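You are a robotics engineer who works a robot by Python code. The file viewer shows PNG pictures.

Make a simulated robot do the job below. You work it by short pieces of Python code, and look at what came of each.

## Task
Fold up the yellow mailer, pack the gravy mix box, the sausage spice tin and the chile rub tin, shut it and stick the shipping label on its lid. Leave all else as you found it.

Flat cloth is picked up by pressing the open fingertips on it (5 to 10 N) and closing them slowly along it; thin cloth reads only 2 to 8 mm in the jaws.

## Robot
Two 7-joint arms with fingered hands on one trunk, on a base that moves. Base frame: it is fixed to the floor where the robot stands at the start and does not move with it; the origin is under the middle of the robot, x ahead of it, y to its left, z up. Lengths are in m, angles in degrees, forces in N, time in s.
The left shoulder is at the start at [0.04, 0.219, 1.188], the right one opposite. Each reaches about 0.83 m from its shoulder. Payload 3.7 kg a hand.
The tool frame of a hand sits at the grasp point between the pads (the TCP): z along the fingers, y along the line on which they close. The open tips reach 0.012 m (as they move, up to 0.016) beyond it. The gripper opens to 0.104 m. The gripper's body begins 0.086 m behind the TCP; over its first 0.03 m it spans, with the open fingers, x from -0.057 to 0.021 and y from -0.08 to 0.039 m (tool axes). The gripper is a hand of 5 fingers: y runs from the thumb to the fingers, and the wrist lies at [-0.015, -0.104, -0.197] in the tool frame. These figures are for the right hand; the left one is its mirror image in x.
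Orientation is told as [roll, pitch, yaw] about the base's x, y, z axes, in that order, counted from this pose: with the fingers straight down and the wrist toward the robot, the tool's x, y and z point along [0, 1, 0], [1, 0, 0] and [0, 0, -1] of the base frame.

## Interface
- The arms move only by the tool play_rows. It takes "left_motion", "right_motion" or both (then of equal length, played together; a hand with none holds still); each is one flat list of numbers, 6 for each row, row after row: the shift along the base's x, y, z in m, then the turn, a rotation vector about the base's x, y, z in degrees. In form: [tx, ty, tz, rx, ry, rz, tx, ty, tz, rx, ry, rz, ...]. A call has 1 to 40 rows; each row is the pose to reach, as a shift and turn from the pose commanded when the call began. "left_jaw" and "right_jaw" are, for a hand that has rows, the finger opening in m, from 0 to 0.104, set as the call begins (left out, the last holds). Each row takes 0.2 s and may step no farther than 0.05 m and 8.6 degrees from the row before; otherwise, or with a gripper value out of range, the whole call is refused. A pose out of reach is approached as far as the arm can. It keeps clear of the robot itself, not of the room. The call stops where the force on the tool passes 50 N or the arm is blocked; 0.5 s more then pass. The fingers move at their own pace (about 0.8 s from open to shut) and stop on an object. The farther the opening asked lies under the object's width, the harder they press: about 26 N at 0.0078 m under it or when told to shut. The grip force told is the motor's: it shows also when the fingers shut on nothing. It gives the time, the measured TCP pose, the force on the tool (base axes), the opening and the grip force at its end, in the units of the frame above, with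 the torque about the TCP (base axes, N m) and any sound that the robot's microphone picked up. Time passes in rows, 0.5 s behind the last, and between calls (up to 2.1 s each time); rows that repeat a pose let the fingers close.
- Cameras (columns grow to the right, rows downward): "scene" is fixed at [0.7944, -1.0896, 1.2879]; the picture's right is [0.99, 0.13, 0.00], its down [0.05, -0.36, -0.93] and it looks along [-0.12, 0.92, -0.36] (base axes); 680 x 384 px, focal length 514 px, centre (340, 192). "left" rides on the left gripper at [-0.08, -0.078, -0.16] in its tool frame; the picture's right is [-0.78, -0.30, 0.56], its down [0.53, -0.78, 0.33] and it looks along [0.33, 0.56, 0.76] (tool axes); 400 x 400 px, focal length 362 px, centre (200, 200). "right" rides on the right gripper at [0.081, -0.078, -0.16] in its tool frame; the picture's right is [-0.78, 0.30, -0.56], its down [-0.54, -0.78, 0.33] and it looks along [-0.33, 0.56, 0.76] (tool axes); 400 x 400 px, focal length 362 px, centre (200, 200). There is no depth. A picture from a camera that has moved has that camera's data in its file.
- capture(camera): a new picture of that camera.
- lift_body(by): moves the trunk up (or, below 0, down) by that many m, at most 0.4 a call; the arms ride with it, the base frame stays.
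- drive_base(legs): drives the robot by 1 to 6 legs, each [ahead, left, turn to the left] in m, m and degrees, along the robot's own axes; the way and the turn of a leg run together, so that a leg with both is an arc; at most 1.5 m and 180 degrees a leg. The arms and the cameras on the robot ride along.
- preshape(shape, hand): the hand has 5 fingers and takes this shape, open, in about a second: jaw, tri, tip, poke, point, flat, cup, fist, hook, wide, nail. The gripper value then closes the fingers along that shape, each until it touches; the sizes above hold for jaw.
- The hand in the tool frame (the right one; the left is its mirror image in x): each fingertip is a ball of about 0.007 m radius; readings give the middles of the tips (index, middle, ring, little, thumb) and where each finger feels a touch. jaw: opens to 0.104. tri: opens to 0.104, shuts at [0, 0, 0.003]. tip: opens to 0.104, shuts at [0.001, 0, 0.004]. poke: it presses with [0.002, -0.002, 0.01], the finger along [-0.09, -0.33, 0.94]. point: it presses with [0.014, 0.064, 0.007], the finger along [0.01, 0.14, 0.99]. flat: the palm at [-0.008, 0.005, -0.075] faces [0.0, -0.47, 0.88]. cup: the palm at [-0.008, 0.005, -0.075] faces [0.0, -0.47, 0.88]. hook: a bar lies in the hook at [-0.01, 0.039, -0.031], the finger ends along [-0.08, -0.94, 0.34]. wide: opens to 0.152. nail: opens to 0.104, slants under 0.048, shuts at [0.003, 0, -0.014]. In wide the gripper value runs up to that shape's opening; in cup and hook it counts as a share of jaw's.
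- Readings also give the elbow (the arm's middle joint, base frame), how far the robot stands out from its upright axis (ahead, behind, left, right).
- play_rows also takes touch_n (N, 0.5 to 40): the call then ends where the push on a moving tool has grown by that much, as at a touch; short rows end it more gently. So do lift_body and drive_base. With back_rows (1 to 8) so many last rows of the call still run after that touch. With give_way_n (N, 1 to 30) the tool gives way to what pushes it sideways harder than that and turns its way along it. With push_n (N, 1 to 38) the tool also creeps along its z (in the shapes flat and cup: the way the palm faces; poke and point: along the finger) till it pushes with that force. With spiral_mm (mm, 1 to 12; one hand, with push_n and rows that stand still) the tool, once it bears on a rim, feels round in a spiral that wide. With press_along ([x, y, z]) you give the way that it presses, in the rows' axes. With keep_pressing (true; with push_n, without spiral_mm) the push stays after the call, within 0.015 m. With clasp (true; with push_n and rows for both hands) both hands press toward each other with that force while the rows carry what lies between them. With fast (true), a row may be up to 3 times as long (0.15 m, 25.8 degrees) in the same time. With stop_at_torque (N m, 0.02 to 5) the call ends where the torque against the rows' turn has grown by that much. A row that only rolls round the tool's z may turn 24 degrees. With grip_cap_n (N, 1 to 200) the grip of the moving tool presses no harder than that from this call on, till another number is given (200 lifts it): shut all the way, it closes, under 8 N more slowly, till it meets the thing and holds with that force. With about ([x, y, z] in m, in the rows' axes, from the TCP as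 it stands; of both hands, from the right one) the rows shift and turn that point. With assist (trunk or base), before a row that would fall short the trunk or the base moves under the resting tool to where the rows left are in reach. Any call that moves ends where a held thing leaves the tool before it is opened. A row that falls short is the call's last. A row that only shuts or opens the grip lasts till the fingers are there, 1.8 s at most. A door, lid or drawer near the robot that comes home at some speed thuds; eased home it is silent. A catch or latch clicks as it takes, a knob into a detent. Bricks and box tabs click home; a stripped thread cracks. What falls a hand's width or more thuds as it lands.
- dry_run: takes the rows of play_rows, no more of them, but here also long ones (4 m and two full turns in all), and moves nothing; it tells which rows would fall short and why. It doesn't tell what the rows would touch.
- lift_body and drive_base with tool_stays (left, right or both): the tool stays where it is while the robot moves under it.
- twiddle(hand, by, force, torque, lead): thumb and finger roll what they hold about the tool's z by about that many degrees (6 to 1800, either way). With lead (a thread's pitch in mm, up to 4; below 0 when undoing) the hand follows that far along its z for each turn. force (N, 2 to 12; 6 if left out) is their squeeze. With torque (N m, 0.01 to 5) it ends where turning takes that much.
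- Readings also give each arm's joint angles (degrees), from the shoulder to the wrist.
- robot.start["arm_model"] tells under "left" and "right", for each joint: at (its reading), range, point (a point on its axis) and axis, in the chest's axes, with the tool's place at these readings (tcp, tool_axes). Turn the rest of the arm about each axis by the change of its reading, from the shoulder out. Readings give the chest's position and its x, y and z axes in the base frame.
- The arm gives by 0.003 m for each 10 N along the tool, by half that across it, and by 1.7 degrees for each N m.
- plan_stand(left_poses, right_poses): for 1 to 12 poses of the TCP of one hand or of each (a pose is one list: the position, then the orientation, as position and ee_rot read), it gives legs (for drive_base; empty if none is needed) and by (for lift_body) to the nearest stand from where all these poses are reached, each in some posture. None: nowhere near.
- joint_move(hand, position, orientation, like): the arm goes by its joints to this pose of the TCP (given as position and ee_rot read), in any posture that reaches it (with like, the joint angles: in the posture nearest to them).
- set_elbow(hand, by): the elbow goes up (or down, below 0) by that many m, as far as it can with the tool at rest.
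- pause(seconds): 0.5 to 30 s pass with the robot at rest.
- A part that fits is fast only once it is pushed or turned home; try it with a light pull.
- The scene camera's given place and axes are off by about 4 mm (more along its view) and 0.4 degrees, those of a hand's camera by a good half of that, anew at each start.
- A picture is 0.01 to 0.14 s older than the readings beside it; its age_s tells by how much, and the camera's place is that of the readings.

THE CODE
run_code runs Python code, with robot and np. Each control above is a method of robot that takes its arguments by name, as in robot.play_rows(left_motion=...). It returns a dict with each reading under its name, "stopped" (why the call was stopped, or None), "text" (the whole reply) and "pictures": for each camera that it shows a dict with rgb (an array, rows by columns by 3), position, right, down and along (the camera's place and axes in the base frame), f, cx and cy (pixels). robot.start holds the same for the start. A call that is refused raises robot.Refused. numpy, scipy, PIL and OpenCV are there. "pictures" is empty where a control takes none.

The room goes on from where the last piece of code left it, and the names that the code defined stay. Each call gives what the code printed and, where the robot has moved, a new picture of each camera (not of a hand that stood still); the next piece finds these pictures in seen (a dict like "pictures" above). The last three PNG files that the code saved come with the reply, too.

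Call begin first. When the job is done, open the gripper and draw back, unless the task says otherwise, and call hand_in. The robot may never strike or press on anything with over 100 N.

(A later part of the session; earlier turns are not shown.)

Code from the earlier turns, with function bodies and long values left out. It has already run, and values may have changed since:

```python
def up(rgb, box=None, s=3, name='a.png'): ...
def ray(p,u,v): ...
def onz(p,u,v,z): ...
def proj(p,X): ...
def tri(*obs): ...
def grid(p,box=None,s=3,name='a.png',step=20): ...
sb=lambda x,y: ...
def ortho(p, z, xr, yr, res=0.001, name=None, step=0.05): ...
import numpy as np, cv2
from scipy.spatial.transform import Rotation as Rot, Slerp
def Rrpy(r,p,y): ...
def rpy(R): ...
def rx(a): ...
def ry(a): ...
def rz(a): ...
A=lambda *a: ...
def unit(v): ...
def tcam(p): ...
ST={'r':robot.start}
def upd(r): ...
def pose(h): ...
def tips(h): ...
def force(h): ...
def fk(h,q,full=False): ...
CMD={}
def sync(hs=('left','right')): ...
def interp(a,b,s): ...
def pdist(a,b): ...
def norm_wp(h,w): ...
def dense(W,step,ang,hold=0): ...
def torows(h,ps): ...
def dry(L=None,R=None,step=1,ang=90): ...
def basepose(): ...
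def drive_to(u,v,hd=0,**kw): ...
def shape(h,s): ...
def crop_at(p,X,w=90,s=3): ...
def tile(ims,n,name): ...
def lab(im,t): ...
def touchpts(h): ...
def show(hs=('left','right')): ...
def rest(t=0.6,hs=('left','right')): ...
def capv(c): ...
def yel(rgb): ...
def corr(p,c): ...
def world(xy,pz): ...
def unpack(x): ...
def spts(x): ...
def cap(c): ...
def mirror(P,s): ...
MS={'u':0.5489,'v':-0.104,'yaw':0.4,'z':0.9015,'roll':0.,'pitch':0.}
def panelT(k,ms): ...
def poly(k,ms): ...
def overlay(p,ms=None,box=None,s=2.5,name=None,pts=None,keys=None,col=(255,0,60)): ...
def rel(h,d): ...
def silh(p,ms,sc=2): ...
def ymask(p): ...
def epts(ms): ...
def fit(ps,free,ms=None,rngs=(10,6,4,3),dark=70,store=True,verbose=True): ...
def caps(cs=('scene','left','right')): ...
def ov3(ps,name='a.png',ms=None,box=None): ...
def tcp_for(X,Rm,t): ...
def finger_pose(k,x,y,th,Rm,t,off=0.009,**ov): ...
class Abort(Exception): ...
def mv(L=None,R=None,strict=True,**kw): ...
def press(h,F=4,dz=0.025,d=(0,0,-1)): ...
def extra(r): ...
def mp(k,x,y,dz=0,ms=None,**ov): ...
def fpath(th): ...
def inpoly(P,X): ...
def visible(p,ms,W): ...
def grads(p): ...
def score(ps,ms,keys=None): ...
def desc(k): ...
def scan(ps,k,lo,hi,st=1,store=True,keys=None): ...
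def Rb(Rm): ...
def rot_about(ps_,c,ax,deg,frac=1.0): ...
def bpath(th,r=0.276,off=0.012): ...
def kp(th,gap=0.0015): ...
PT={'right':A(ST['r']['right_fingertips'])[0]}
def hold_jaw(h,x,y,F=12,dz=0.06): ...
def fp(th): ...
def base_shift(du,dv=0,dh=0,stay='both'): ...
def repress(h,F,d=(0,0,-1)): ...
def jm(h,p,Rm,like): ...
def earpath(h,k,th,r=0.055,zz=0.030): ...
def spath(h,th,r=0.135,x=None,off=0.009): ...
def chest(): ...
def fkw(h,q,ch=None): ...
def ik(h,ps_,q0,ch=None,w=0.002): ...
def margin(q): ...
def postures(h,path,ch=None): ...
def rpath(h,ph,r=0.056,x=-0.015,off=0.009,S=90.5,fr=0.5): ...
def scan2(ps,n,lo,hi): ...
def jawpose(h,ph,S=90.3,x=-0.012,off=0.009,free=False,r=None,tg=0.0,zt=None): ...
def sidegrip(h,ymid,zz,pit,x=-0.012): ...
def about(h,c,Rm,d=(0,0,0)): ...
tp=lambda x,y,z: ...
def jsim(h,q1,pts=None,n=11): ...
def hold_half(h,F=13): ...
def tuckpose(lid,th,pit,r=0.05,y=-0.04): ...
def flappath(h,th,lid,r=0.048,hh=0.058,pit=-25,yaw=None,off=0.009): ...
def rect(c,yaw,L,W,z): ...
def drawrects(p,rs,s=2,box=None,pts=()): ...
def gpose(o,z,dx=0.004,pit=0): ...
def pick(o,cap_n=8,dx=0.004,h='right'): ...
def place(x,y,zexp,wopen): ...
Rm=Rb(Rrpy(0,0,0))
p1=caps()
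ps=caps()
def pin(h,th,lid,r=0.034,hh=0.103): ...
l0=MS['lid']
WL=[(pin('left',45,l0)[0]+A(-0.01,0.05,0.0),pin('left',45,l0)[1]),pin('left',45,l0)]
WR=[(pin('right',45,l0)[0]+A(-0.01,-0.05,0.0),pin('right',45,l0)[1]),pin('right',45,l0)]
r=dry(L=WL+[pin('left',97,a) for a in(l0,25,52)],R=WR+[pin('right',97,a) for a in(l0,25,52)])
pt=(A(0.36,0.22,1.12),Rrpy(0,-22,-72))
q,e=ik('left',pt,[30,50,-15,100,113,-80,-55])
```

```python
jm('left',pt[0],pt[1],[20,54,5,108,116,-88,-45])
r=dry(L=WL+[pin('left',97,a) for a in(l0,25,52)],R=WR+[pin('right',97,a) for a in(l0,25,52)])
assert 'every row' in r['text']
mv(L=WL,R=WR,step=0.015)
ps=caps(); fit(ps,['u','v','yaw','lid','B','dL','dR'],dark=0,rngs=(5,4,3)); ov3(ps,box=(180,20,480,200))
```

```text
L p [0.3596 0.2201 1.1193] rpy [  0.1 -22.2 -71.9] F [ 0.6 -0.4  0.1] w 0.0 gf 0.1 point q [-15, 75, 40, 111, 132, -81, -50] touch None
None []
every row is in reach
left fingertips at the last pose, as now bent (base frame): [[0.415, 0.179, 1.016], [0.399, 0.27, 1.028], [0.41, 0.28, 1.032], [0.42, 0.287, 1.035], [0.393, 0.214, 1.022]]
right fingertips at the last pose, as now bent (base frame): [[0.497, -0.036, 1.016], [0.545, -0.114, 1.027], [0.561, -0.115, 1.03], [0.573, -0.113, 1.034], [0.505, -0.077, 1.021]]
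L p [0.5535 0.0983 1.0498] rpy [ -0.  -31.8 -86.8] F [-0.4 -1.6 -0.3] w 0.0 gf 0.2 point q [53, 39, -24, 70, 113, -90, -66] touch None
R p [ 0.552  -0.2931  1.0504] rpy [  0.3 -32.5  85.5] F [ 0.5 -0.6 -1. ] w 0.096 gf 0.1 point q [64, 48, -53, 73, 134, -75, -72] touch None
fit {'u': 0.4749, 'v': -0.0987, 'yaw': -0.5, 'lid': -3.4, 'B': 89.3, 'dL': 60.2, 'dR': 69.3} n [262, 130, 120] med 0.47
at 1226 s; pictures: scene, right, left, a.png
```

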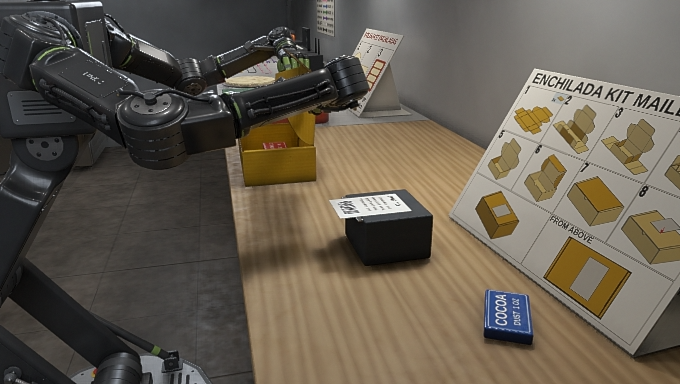

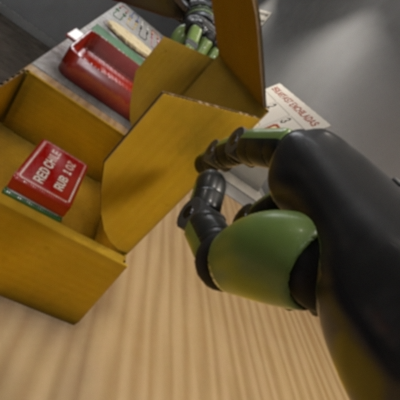

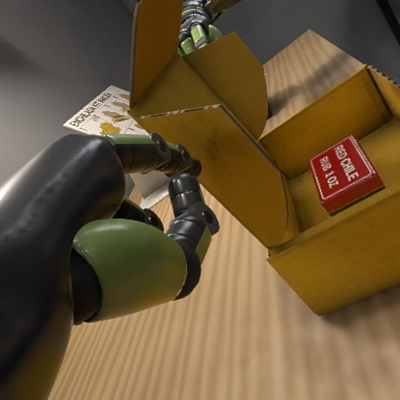

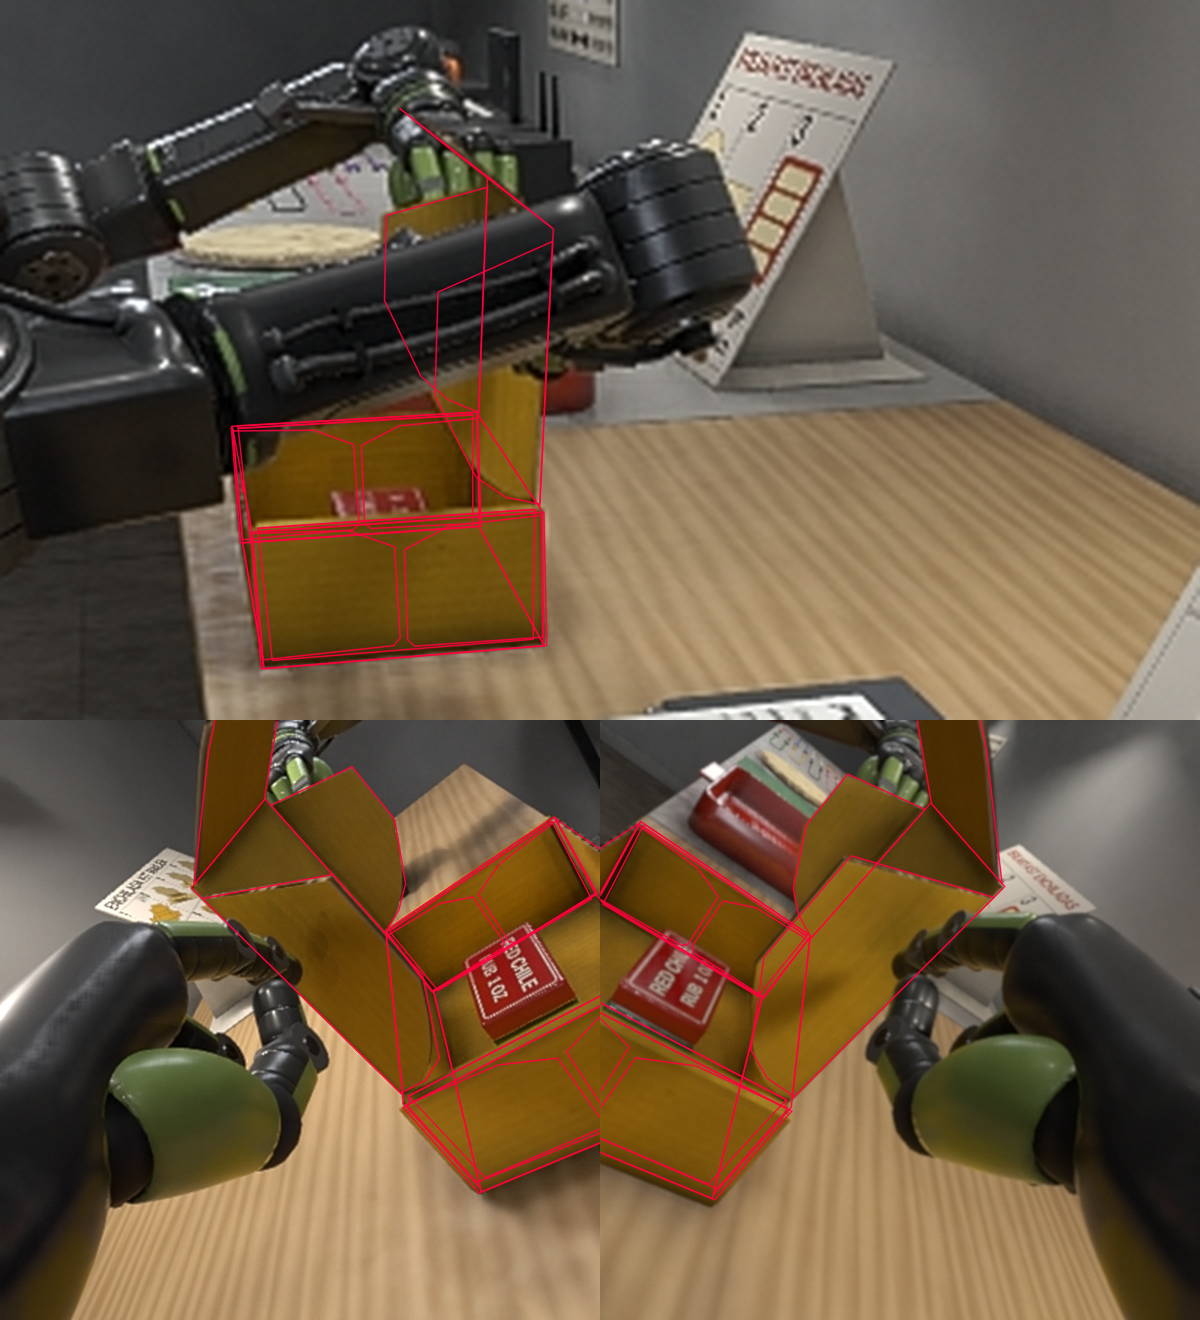

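```python
l0=MS['lid']
seq=[(56,65),(66,75),(76,85),(86,93),(92,96),(98,98)]
mv(L=[pin('left',a,l0+1) for a,b in seq],R=[pin('right',b,l0+1) for a,b in seq],step=0.003,hold=3)
MS.update(dL=93,dR=95)
ps=caps(); fit(ps,['u','v','yaw','lid','B','dL','dR'],dark=0,rngs=(8,5,4,3)); ov3(ps,box=(180,20,480,200))
```

```text
L p [0.5362 0.0676 1.0512] rpy [  0.  -31.9 -86.8] F [-0.1  3.1 -0.8] w 0.096 gf 0.1 point q [50, 39, -24, 79, 113, -86, -61] touch [[0.5301, 0.0068, 1.0829], None, None, None, None]
R p [ 0.5346 -0.2685  1.0521] rpy [  0.3 -32.6  85.4] F [ 0.3 -3.  -0.3] w 0.0 gf 0.0 point q [62, 50, -52, 81, 132, -70, -69] touch [[0.5295, -0.2074, 1.0855], None, None, None, None]
fit {'u': 0.4751, 'v': -0.0976, 'yaw': -0.1, 'lid': -3.0, 'B': 90.4, 'dL': 90.6, 'dR': 102.4} n [249, 125, 114] med 0.63
at 1230 s; pictures: scene, right, left, a.png
```

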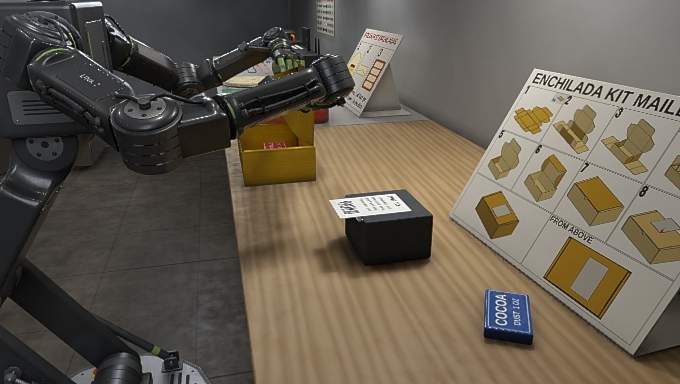

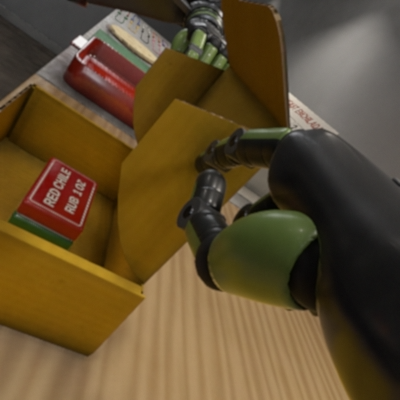

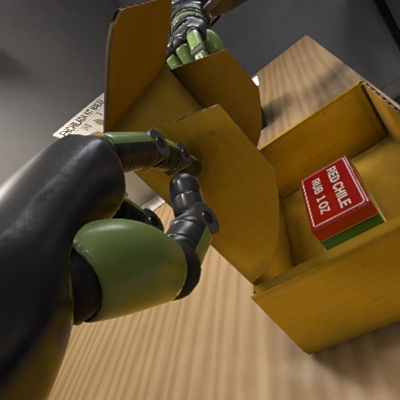

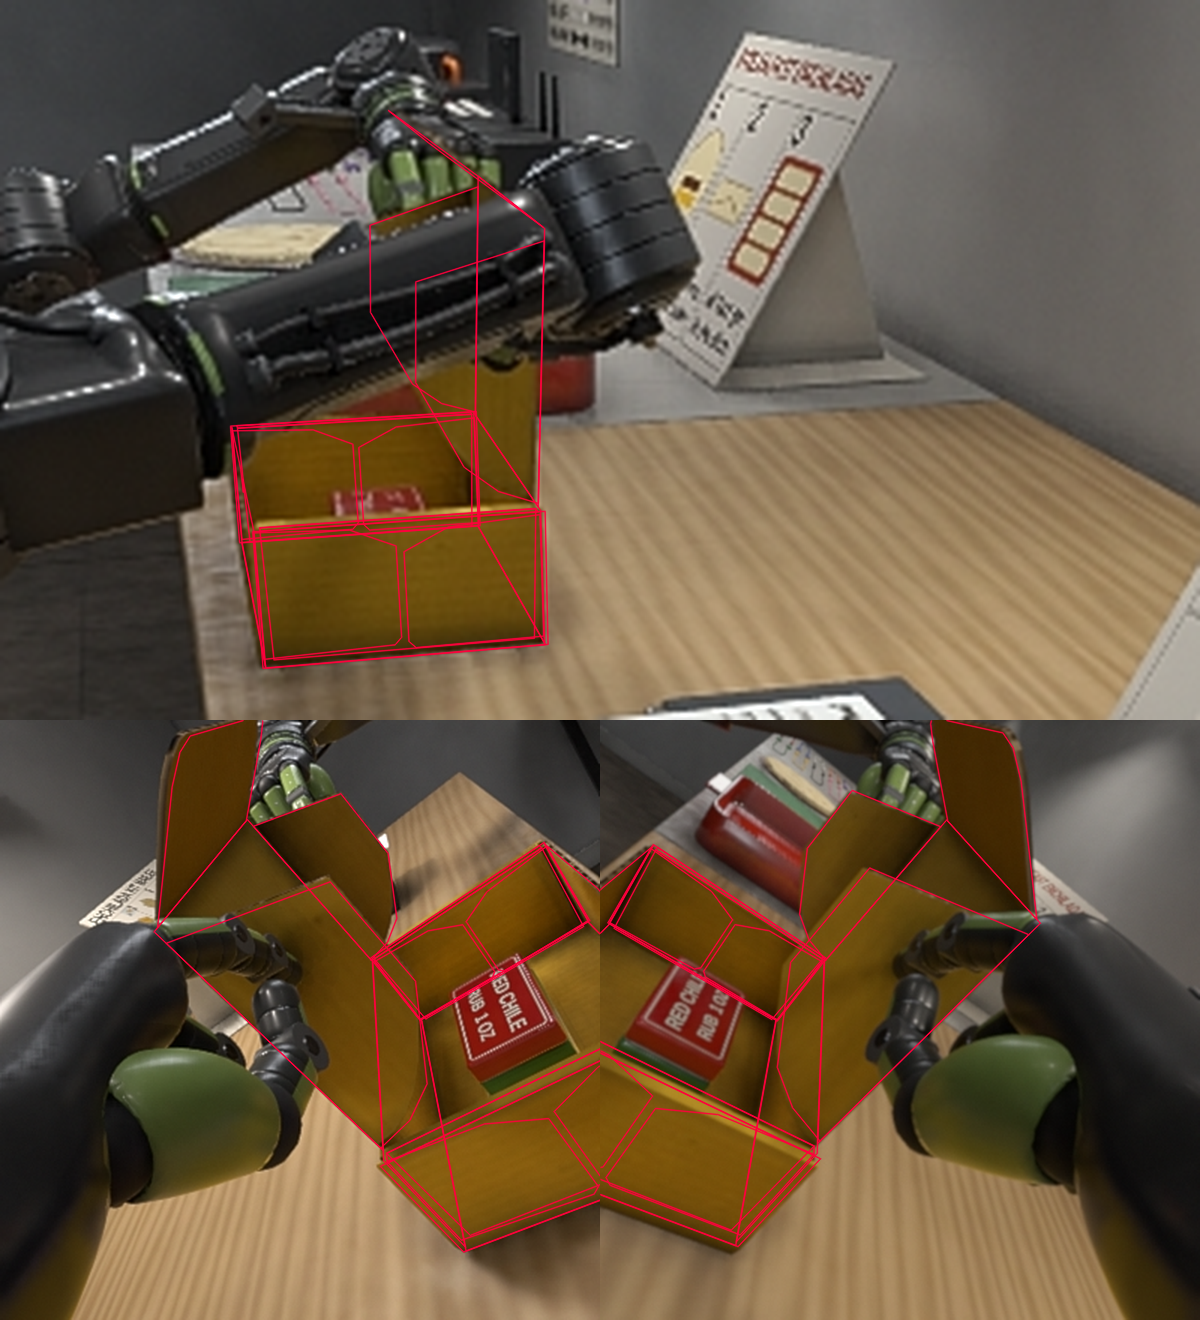

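```python
mv(L=[rel('left',(0,-0.0012,0))],quiet=True)
H=mp('lid',0.155,0); ax=rz(MS['yaw'])@A(0,-1,0)
T0={h:CMD[h][0]+CMD[h][1]@PT[h] for h in('left','right')}; R0={h:CMD[h][1] for h in T0}
def arc(h,a): return (H+Rot.from_rotvec(ax*np.radians(a)).as_matrix()@(T0[h]-H)-R0[h]@PT[h],R0[h])
l00=MS['lid']
As=np.arange(2.5,25.1,2.5)
mv(L=[arc('left',a) for a in As],R=[arc('right',a) for a in As],step=0.005,hold=3)
MS.update(lid=l00+22,dL=96,dR=98)
ps=caps(); fit(ps,['u','v','yaw','lid','B'],dark=0,rngs=(10,8,5,3)); ov3(ps,box=(180,20,480,200))
```

```text
Traceback (most recent call last):
  File "code148", line 7, in <module>
    mv(L=[arc('left',a) for a in As],R=[arc('right',a) for a in As],step=0.005,hold=3)
    ~~^^^^^^^^^^^^^^^^^^^^^^^^^^^^^^^^^^^^^^^^^^^^^^^^^^^^^^^^^^^^^^^^^^^^^^^^^^^^^^^^
  File "code27", line 6, in mv
    r=_mv(L=L,R=R,**kw)
  File "code7", line 48, in mv
    tgt=D[h][min(i+chunk,n)-1]; d,a=pdist(pose(h),tgt)
                                          ~~~~^^^
  File "code6", line 26, in pose
    r=ST['r']; return RT.T@A(r[h+'_position']), RT.T@Rrpy(*r[h+'_ee_rot'])
                                                     ~~~~^^^^^^^^^^^^^^^^^
ValueError: matmul: Input operand 1 does not have enough dimensions (has 0, gufunc core with signature (n?,k),(k,m?)->(n?,m?) requires 1)
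at 1234 s; pictures: scene, right, left
```

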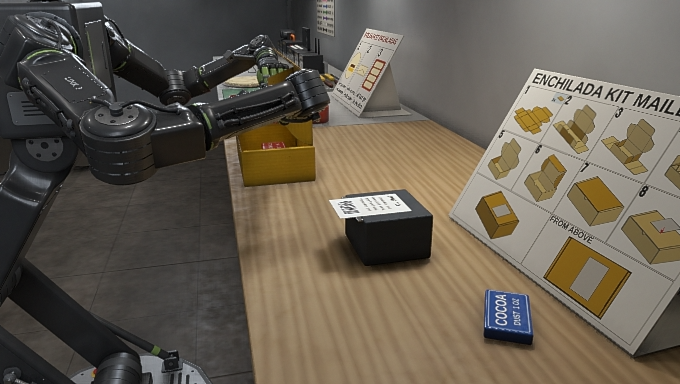

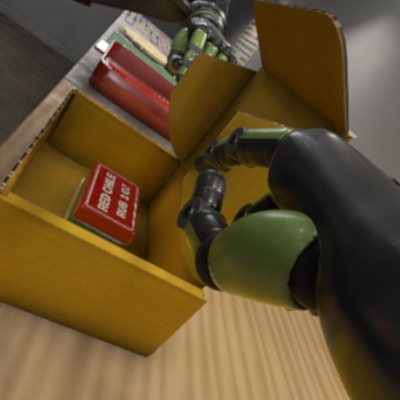

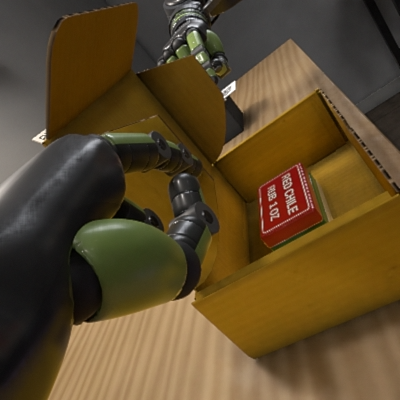

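```python
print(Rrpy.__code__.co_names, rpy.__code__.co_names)
used=set()
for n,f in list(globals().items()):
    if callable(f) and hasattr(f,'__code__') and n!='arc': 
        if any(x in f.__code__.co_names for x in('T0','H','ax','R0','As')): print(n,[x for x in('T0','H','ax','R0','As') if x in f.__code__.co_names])
RP0=R0; TP0=T0
R0=np.array([[0,1,0],[1,0,0],[0,0,-1.]]).T
def arc(h,a): return (H+Rot.from_rotvec(ax*np.radians(a)).as_matrix()@(TP0[h]-H)-RP0[h]@PT[h],RP0[h])
for h in('left','right'): CMD[h]=arc(h,25)
show()
MS.update(lid=l00+12,dL=96,dR=98)
ps=caps(); fit(ps,['u','v','yaw','lid','B','dL','dR'],dark=0,rngs=(14,10,8,5,3)); ov3(ps,box=(180,20,480,200))
```

```text
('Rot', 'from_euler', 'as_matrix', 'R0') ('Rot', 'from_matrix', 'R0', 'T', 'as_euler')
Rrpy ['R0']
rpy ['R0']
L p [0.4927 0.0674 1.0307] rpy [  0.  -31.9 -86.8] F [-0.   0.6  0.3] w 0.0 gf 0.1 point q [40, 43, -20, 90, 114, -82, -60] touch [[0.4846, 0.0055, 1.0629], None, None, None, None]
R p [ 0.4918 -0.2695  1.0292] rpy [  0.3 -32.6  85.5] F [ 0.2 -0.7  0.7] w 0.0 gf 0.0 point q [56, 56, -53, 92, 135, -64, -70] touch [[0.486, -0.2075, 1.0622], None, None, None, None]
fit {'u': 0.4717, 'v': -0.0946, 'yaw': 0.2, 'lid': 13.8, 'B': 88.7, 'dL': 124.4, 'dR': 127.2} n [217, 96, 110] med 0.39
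at 1234 s; pictures: a.png
```

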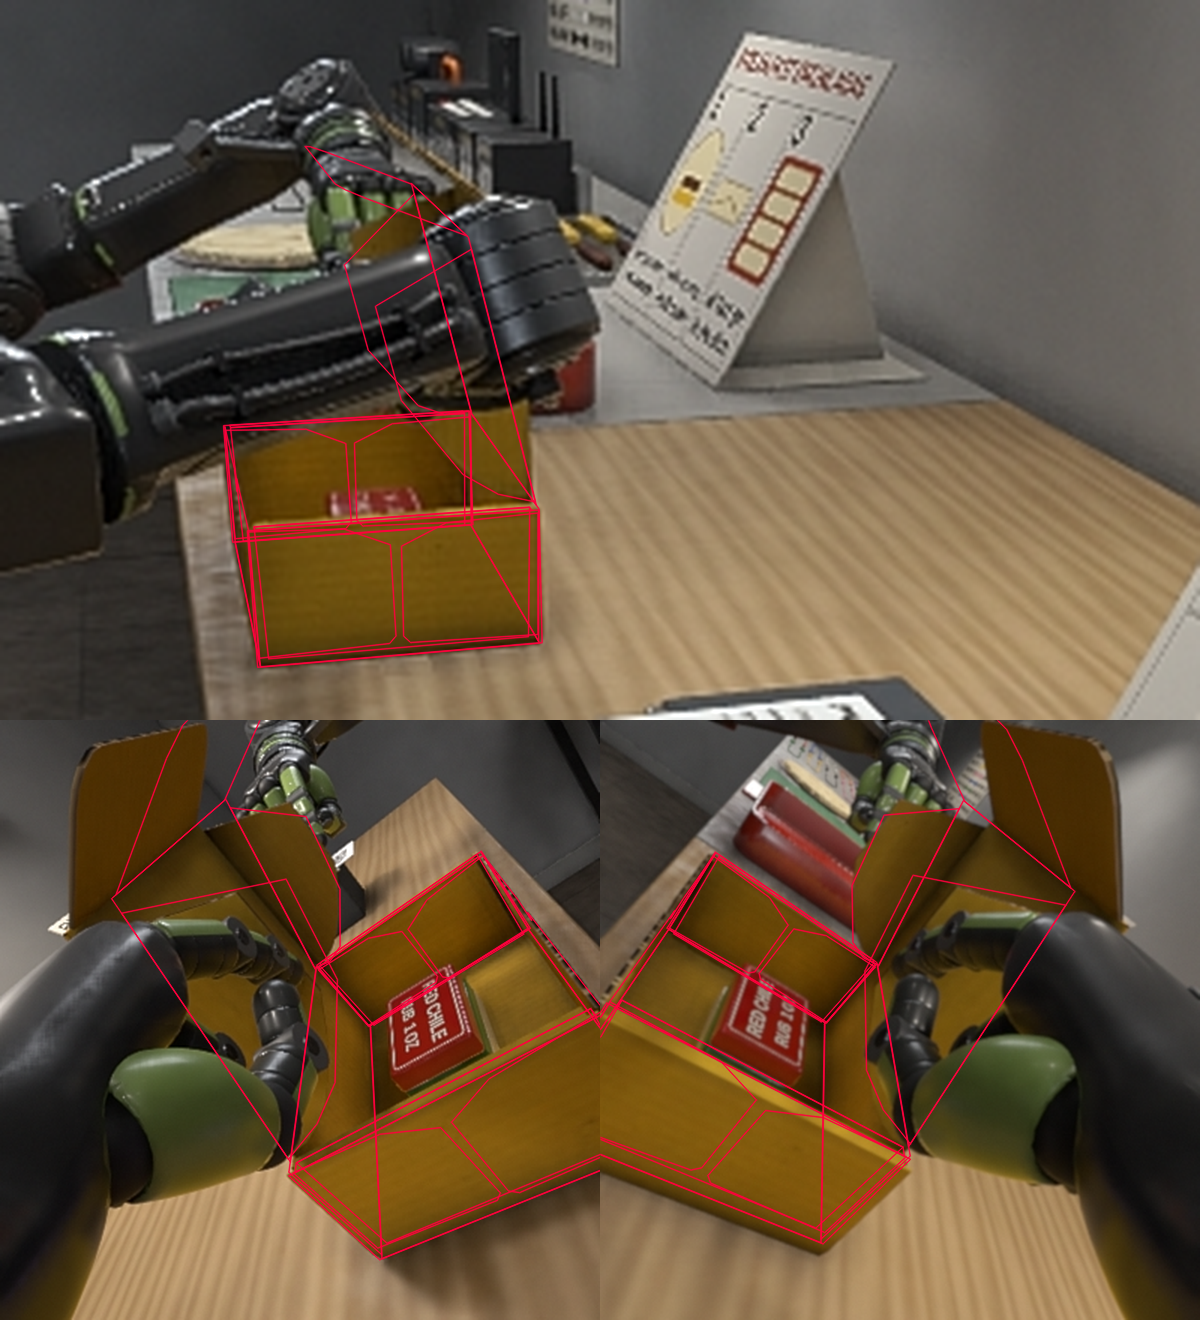

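```python
MS.update(u=0.473,v=-0.0985,yaw=0,lid=2,B=91,dL=93,dR=95)
fit(ps,['u','v','yaw','lid','B','dL','dR'],dark=0,rngs=(8,5,3)); ov3(ps,name='b.png',box=(180,20,480,200))
mv(L=[rel('left',(0.012,0.015,0.003)),rel('left',(0.02,0.05,0.01))],R=[rel('right',(0.012,-0.015,0.003)),rel('right',(0.02,-0.05,0.01))],step=0.005,hold=2)
MS.update(lid=-3,dL=68,dR=72)
ps=caps(); fit(ps,['u','v','yaw','lid','B','dL','dR'],dark=0,rngs=(10,8,5,3)); ov3(ps,box=(180,20,480,200))
```

```text
fit {'u': 0.4717, 'v': -0.0948, 'yaw': 0.2, 'lid': 1.0, 'B': 90.3, 'dL': 93.8, 'dR': 100.6} n [225, 119, 145] med 0.42
L p [0.5148 0.1175 1.0404] rpy [ -0.  -31.8 -86.8] F [ 0.2 -0.2 -0. ] w 0.0 gf 0.0 point q [45, 44, -19, 79, 116, -90, -65] touch None
R p [ 0.5121 -0.3183  1.0383] rpy [  0.3 -32.6  85.5] F [ 0.2 -0.4 -0.1] w 0.0963 gf 0.0 point q [58, 56, -50, 81, 137, -73, -74] touch None
fit {'u': 0.4723, 'v': -0.0965, 'yaw': 0.2, 'lid': -4.1, 'B': 90.1, 'dL': 83.6, 'dR': 69.3} n [253, 172, 157] med 0.56
at 1237 s; pictures: scene, right, left, b.png, a.png
```

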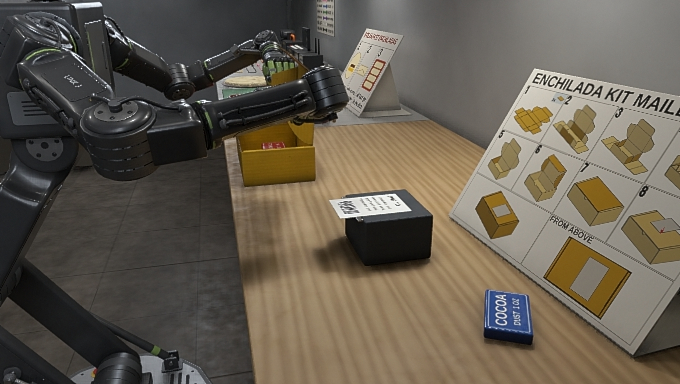

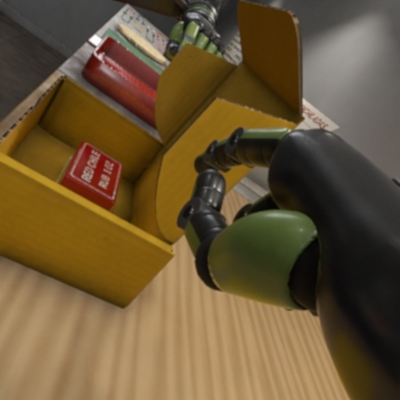

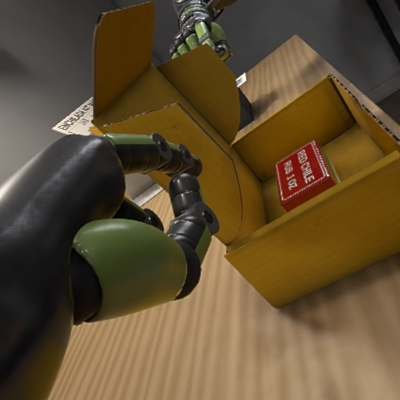

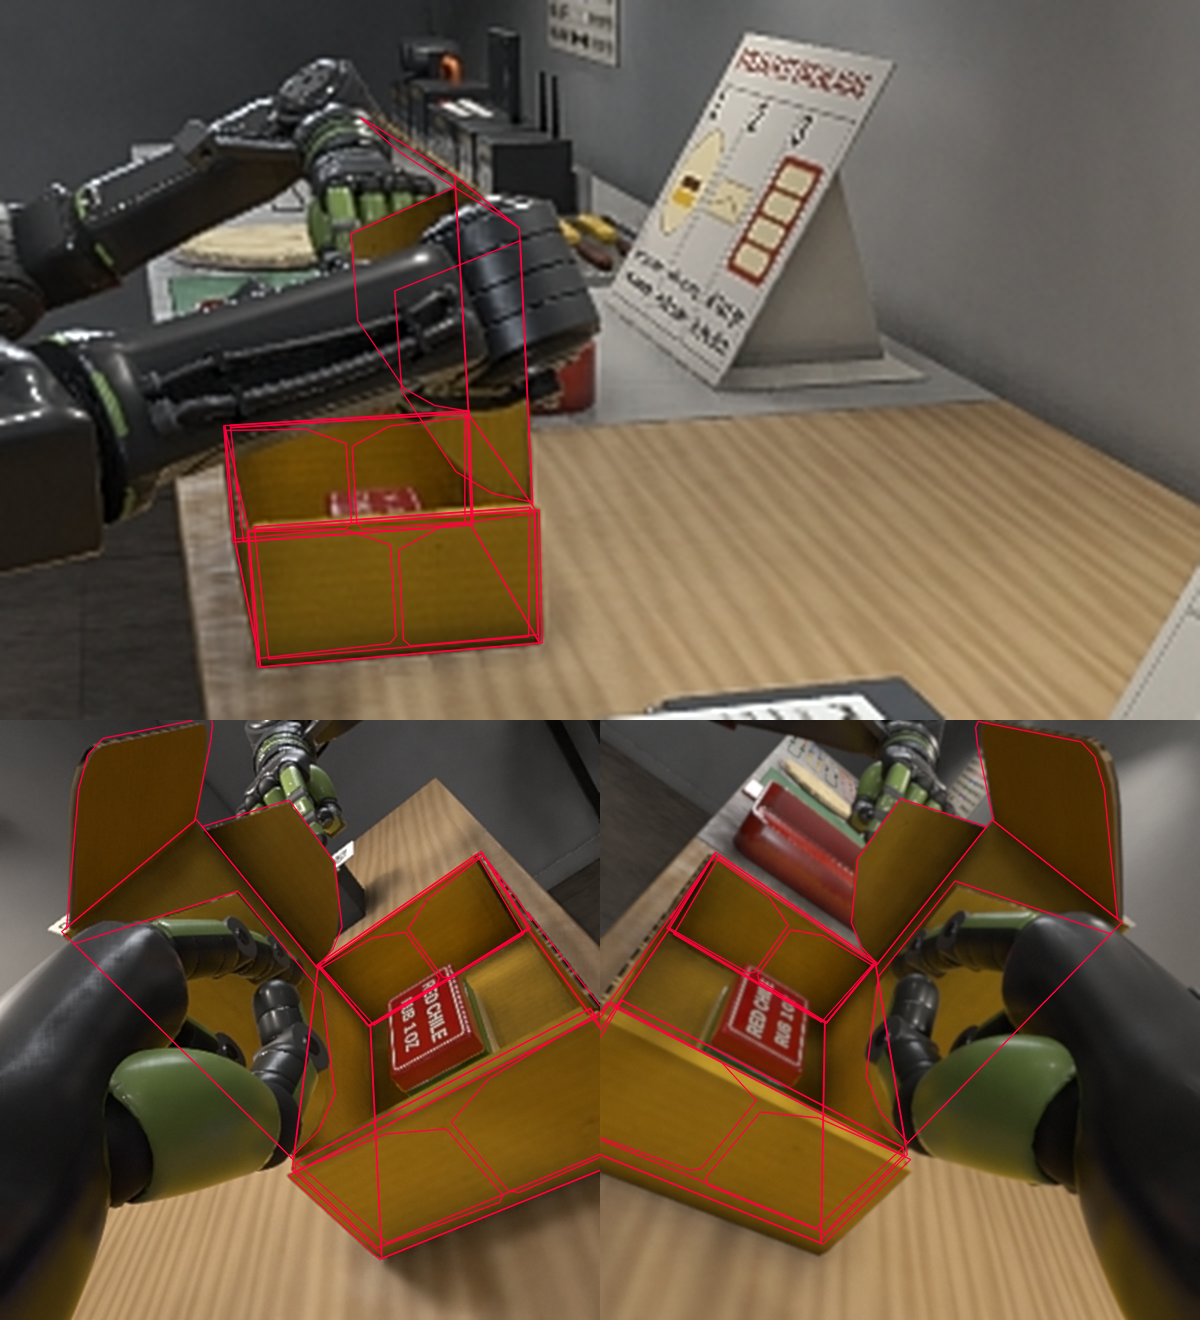

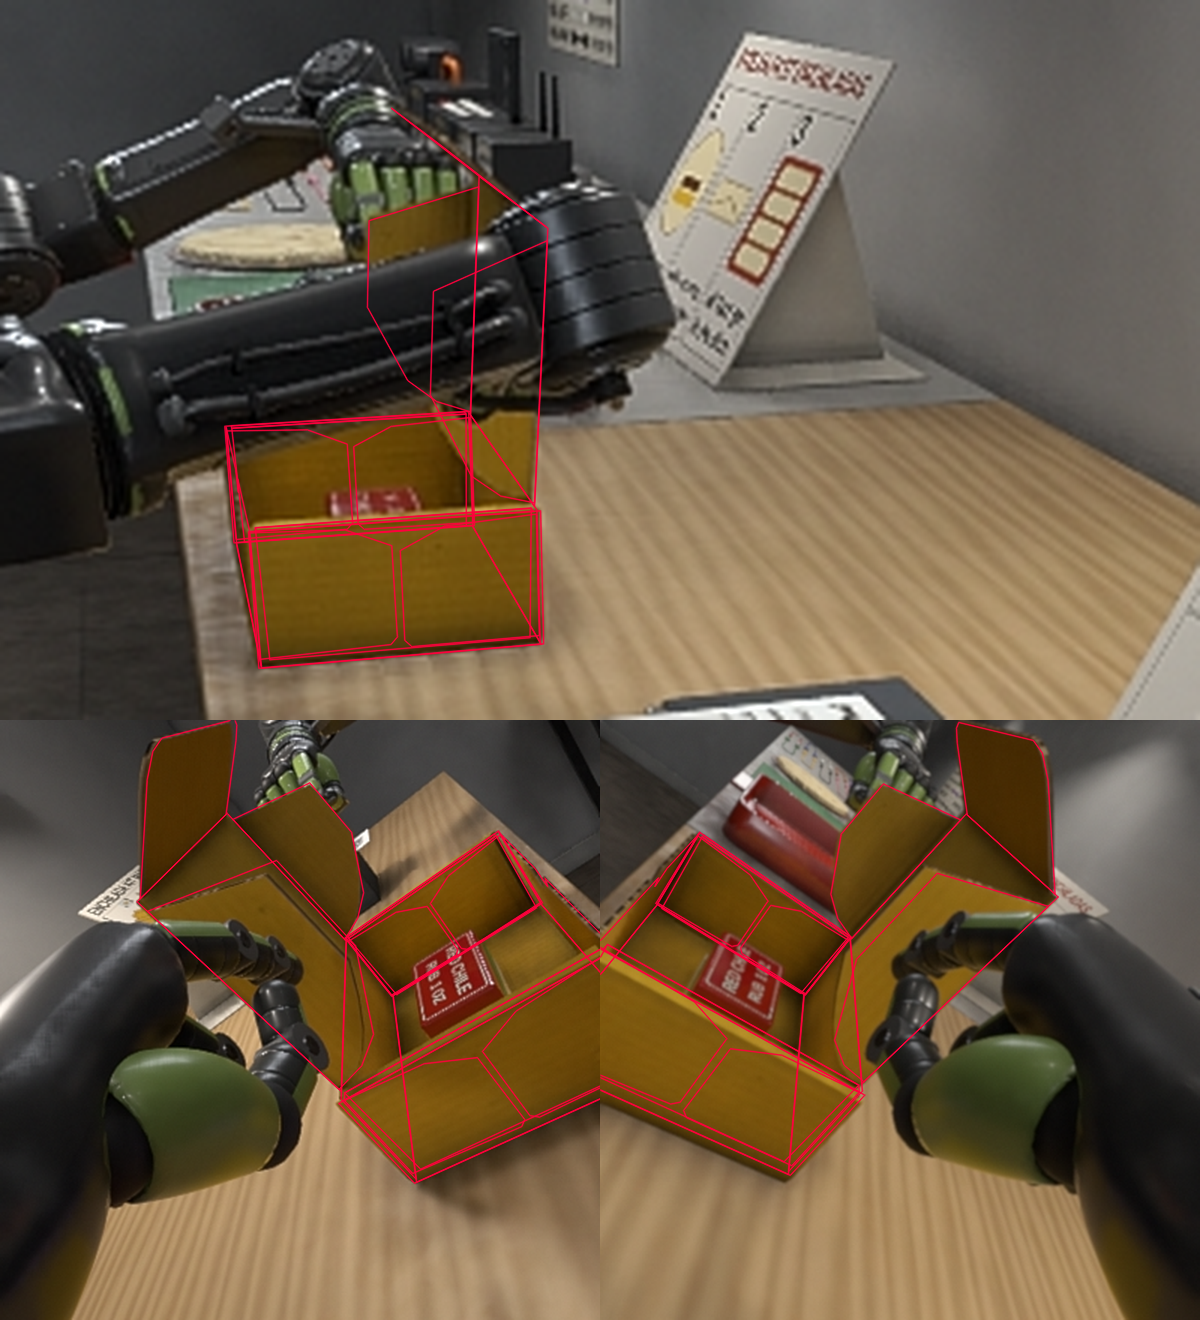

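```python
MS.update(dL=78,dR=75)
mv(L=[(A(0.48,0.19,1.11),Rrpy(0,-30,-84))],R=[(A(0.48,-0.385,1.11),Rrpy(0,-30,84))],step=0.02)
shape('left','jaw'); shape('right','jaw')
mv(L=[rel('left',(0,0,0))],R=[rel('right',(0,0,0))],lj=0.08,rj=0.08,hold=4)
JT={h:A(ST['r'][h+'_fingertips']) for h in('left','right')}; print(JT)
ps=caps(); fit(ps,['u','v','yaw','lid','B','tuck'],dark=0,rngs=(5,4,3)); ov3(ps,box=(180,20,480,200))
def corner(h,lid,thf=94,tuck=None,r=0.047,hh=0.105,xa=64,lift=0.0):
    s=1 if h=='left' else -1; k='dL' if s>0 else 'dR'; tuck=MS['tuck'] if tuck is None else tuck
    Rl,_=panelT('lid',{**MS,'lid':lid}); eh,ey,ef=Rl[:,0],Rl[:,1],Rl[:,2]
    T=mp(k,0.155+hh,s*(0.11+r),-0.0086,lid=lid,**{k:thf})
    ex=np.cos(np.radians(xa))*eh+np.sin(np.radians(xa))*ef; n=np.sin(np.radians(xa))*eh-np.cos(np.radians(xa))*ef
    nt=np.sin(np.radians(tuck))*eh-np.cos(np.radians(tuck))*ef; C=mp('lid',0.3065,0,lid=lid)
    def fr(a):
        y=np.cos(a)*(-s*ey)+np.sin(a)*n; x=-s*ex; Rm=np.c_[x,y,np.cross(x,y)]; return T-Rm@JT[h][4],Rm
    def gap(a):
        p,Rm=fr(a); return min((p+Rm@JT[h][i]-C)@nt for i in(0,1))-0.0086-lift
    from scipy.optimize import brentq
    return fr(brentq(gap,0.1,1.45))
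for h in('left','right'):
    PP=[corner(h,a) for a in(MS['lid'],20,50)]
    for p,Rm in PP:
        Rt,tt=panelT('base',MS); print(h,p.round(3),rpy(Rm).round(),((p+JT[h]@Rm.T-tt)@Rt)[[0,1,2,4]].round(3).tolist())
    postures(h,PP)
```

```text
L p [0.4801 0.19   1.1109] rpy [  0.1 -29.8 -84.3] F [ 0.  -0.2  0. ] w 0.0 gf 0.0 point q [48, 54, -14, 81, 123, -96, -59] touch None
R p [ 0.4817 -0.3863  1.1109] rpy [  0.2 -30.7  83.8] F [-0.   0.2 -0.8] w 0.0963 gf 0.0 point q [62, 66, -46, 83, 140, -82, -68] touch None
left jaw []
right jaw []
L p [0.4805 0.1899 1.111 ] rpy [  0.1 -29.8 -84.4] F [-0.1  0.3  0. ] w 0.0793 gf 0.0 jaw q [48, 54, -14, 81, 123, -96, -59] touch None
R p [ 0.4821 -0.3861  1.1109] rpy [  0.3 -30.7  83.9] F [-0.  -0.2 -0.1] w 0.0782 gf 0.0 jaw q [62, 66, -46, 83, 140, -82, -68] touch None
{'left': array([[-0.0062,  0.0469,  0.0043],
       [ 0.0107,  0.0463,  0.0041],
       [ 0.0268,  0.0475, -0.0001],
       [ 0.0434,  0.0488, -0.0149],
       [-0.0003, -0.0482,  0.0035]]), 'right': array([[ 0.0063,  0.0469,  0.004 ],
       [-0.0106,  0.0471,  0.0033],
       [-0.0267,  0.047 ,  0.0007],
       [-0.0421,  0.0454, -0.0144],
       [ 0.    , -0.0479,  0.0024]])}
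fit {'u': 0.474, 'v': -0.0963, 'yaw': 0.7, 'lid': -5.5, 'B': 91.5, 'tuck': 54.7} n [289, 273, 208] med 0.65
left [ 0.529 -0.006  1.122] [-44. -44. -55.] [[0.068, 0.058, 0.254], [0.083, 0.059, 0.246], [0.098, 0.061, 0.24], [0.035, 0.115, 0.185]]
left [ 0.469 -0.007  1.1  ] [ -8. -53. -83.] [[-0.007, 0.058, 0.234], [0.01, 0.059, 0.232], [0.026, 0.061, 0.234], [-0.007, 0.115, 0.158]]
left [ 0.419 -0.007  1.044] [  39.  -47. -120.] [[-0.074, 0.058, 0.172], [-0.059, 0.059, 0.179], [-0.046, 0.061, 0.189], [-0.036, 0.115, 0.106]]
[ 46.  12.   3.  76. 101. -95. -27.] -> [ 18.   8.  13. 110. 102. -99. -76.] margin 16 True elbow [0.3  0.18 1.  ] [0.18 0.16 0.91]
[ 48.  27. -18.  76. 121. -79. -33.] -> [ 16.  27.  -2. 110. 115. -79. -82.] margin 34 True elbow [0.29 0.25 1.03] [0.16 0.26 0.94]
[ 47.  24. -14.  76. 117. -82. -31.] -> [ 16.  23.   1. 110. 112. -83. -80.] margin 32 True elbow [0.29 0.24 1.02] [0.17 0.24 0.93]
[ 56.  39. -41.  76. 141. -68. -43.] -> [ 21.  46. -20. 110. 133. -61. -95.] margin 23 True elbow [0.29 0.3  1.07] [0.16 0.34 1.  ]
[ 61.  43. -52.  76. -29.  65. 132.] -> [ 28.  55. -33. 110. -36.  55.  76.] margin 34 True elbow [0.29 0.32 1.1 ] [0.17 0.37 1.04]
[ 46.  21.  -9.  76. 112. -86. -30.] -> [ 17.  19.   5. 110. 109. -87. -79.] margin 28 True elbow [0.29 0.22 1.01] [0.17 0.22 0.92]
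[ 55.  38. -39.  76. -40.  69. 138.] -> [ 20.  45. -19. 110. -49.  62.  86.] margin 34 True elbow [0.29 0.3  1.07] [0.16 0.34 1.  ]
[ 46.  16.  -2.  76. 105. -91. -28.] -> [ 17.  12.  10. 110. 104. -94. -77.] margin 21 True elbow [0.3 0.2 1. ] [0.18 0.18 0.91]
right [ 0.53  -0.185  1.122] [ 45. -45.  56.] [[0.068, -0.059, 0.255], [0.083, -0.059, 0.247], [0.097, -0.061, 0.24], [0.035, -0.115, 0.185]]
right [ 0.471 -0.186  1.099] [  8. -54.  84.] [[-0.008, -0.059, 0.234], [0.009, -0.059, 0.233], [0.026, -0.061, 0.233], [-0.007, -0.115, 0.158]]
right [ 0.421 -0.186  1.044] [-39. -47. 122.] [[-0.075, -0.059, 0.172], [-0.06, -0.059, 0.179], [-0.046, -0.061, 0.188], [-0.036, -0.115, 0.106]]
[ 47.  10.   2.  75. 100. -94. -28.] -> [ 20.   6.  11. 108. 101. -99. -77.] margin 16 True elbow [ 0.3  -0.38  1.  ] [ 0.19 -0.36  0.91]
[ 49.  24. -19.  75. 120. -79. -34.] -> [ 18.  25.  -4. 108. 115. -80. -83.] margin 35 True elbow [ 0.29 -0.45  1.03] [ 0.17 -0.45  0.94]
[ 48.  21. -15.  75. 116. -82. -32.] -> [ 18.  21.  -1. 108. 112. -83. -81.] margin 32 True elbow [ 0.3  -0.43  1.02] [ 0.17 -0.44  0.93]
[ 57.  36. -42.  75. 140. -69. -43.] -> [ 24.  43. -23. 108. 132. -62. -95.] margin 24 True elbow [ 0.29 -0.5   1.07] [ 0.17 -0.53  1.  ]
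[ 62.  40. -53.  75. -29.  65. 131.] -> [ 30.  51. -35. 108. -37.  56.  77.] margin 36 True elbow [ 0.29 -0.51  1.09] [ 0.18 -0.56  1.03]
[ 47.  19. -10.  75. 112. -85. -31.] -> [ 18.  17.   2. 108. 109. -87. -80.] margin 28 True elbow [ 0.3  -0.42  1.01] [ 0.18 -0.42  0.92]
[ 56.  35. -40.  75. -41.  69. 138.] -> [ 23.  42. -21. 108. -49.  63.  86.] margin 34 True elbow [ 0.29 -0.49  1.07] [ 0.17 -0.53  0.99]
[ 47.  13.  -2.  75. 104. -91. -29.] -> [ 19.  10.   8. 108. 104. -95. -78.] margin 20 True elbow [ 0.3  -0.39  1.01] [ 0.18 -0.38  0.92]
at 1242 s; pictures: scene, right, left, a.png
```

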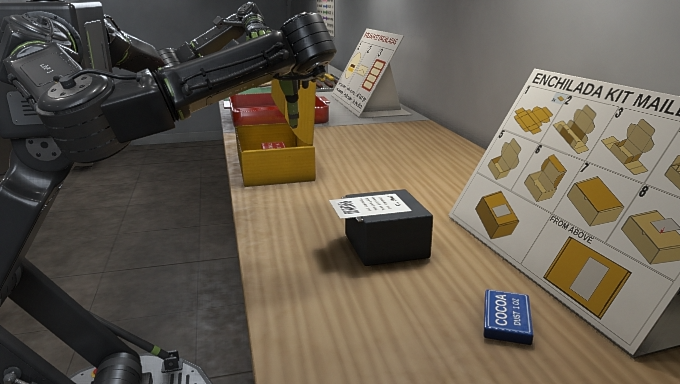

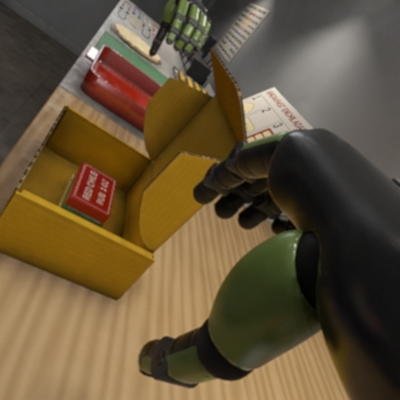

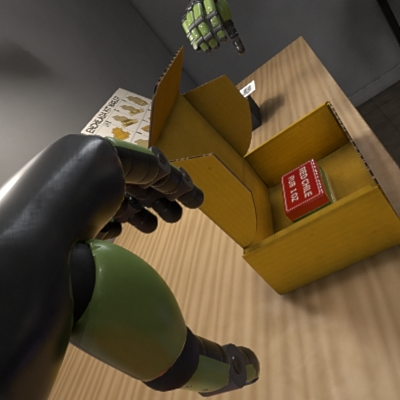

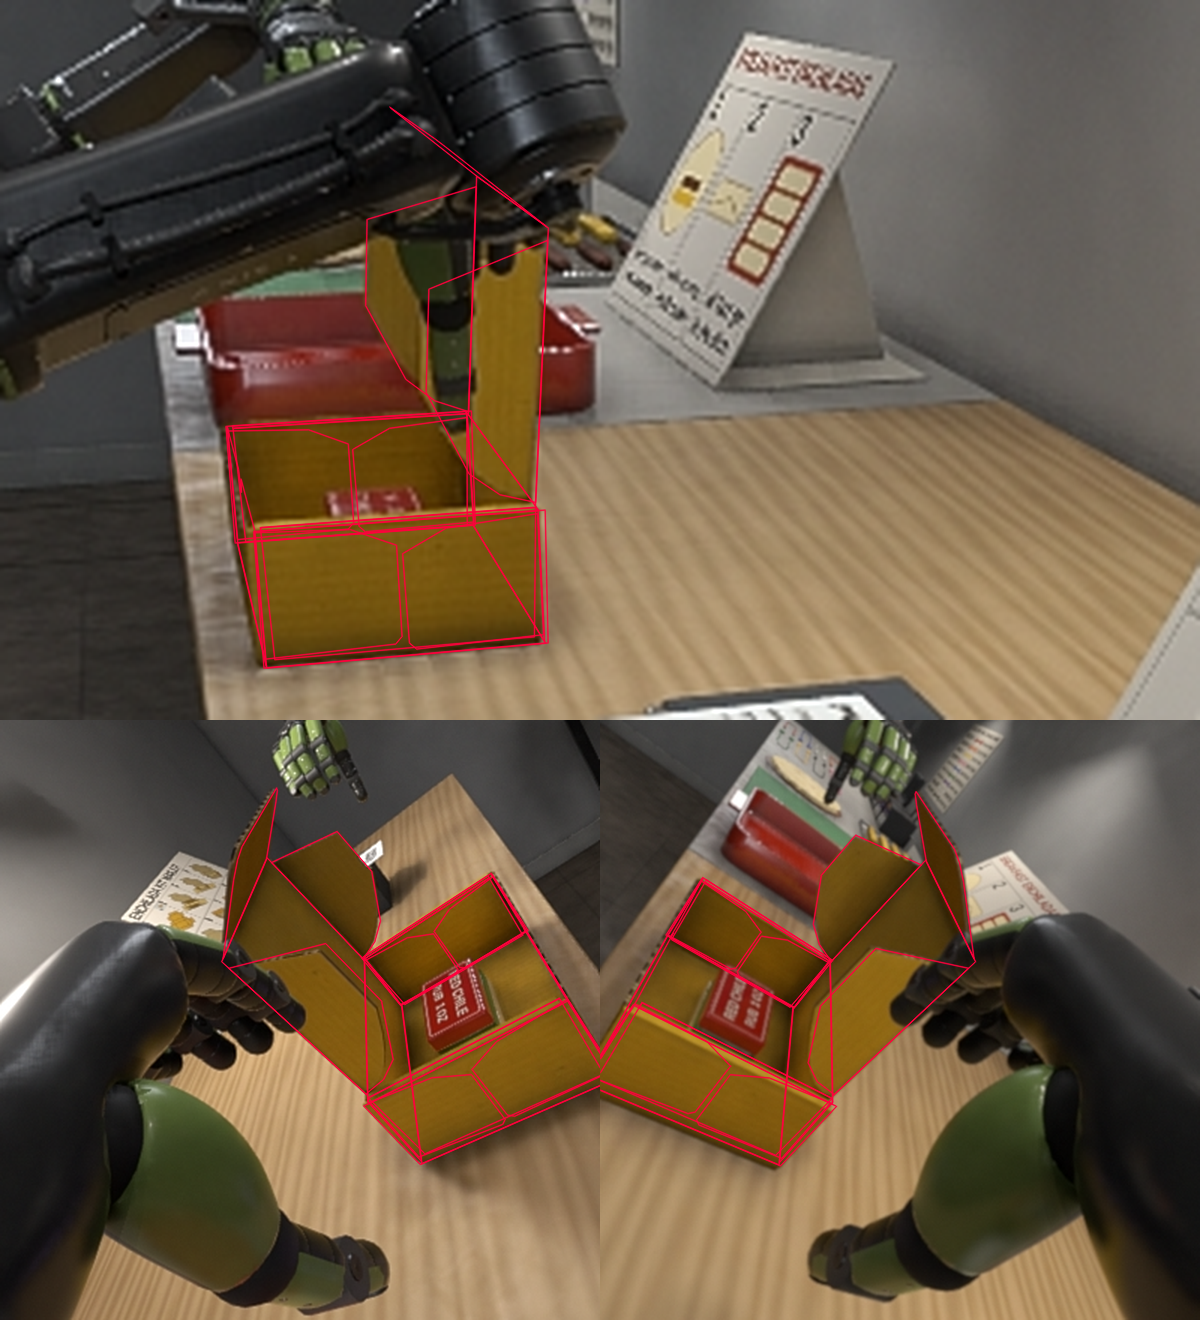

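```python
MS.update(u=0.4728,v=-0.0975,yaw=0.3,lid=-4.5,B=90.5); l0=MS['lid']
def cw(h):
    s=1 if h=='left' else -1; p,Rm=corner(h,l0,lift=0.005)
    return [(p+A(0,s*0.13,0.015),Rm),(p+A(0,s*0.06,0.008),Rm),(p+A(0,s*0.028,0.002),Rm)],[(p+A(0,s*d,0),Rm) for d in(0.02,0.012,0.006,0)]
(WL,WL2),(WR,WR2)=cw('left'),cw('right')
r=dry(L=WL+[corner('left',a) for a in(l0,20,50)],R=WR+[corner('right',a) for a in(l0,20,50)])
assert 'every row' in r['text']
mv(L=WL,R=WR,step=0.015,ang=4)
mv(L=WL2,R=WR2,step=0.004,hold=3)
MS.update(dL=94,dR=94)
ps=caps(); fit(ps,['u','v','yaw','lid','dL','dR'],dark=0,rngs=(5,4,3),store=False); ov3(ps,box=(180,20,480,200))
```

```text
every row is in reach
left fingertips at the last pose, as now bent (base frame): [[0.389, 0.107, 1.077], [0.404, 0.113, 1.084], [0.415, 0.12, 1.093], [0.421, 0.135, 1.109], [0.402, 0.175, 1.01]]
right fingertips at the last pose, as now bent (base frame): [[0.433, -0.002, 1.077], [0.447, 0.004, 1.084], [0.461, 0.007, 1.092], [0.476, -0.002, 1.105], [0.488, -0.04, 1.009]]
L p [0.5326 0.0229 1.1264] rpy [-48.4 -47.7 -50.2] F [-0.3 -0.2 -0.2] w 0.0793 gf 0.1 jaw q [47, 33, -21, 76, 131, -76, -38] touch None
R p [ 0.5321 -0.2193  1.1267] rpy [ 49.5 -48.6  49. ] F [ 0.4 -0.3 -0.9] w 0.0782 gf 0.0 jaw q [50, 36, -30, 76, 139, -71, -42] touch None
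L p [ 0.5304 -0.0032  1.124 ] rpy [-48.3 -47.7 -50.2] F [-0.3  0.7 -0.2] w 0.0824 gf 0.1 jaw q [46, 31, -22, 78, 129, -73, -36] touch [None, None, None, None, [0.5093, 0.0122, 1.0876]]
R p [ 0.5323 -0.1909  1.1244] rpy [ 49.5 -48.6  49.4] F [-0.  -1.   0.1] w 0.0799 gf 0.0 jaw q [50, 34, -33, 78, 138, -67, -42] touch [None, None, None, None, [0.5123, -0.2055, 1.0864]]
fit {'u': 0.4708, 'v': -0.0982, 'yaw': 0.4, 'lid': -5.3, 'dL': 87.4, 'dR': 95.3} n [135, 78, 79] med 0.35
at 1249 s; pictures: scene, right, left, a.png
```

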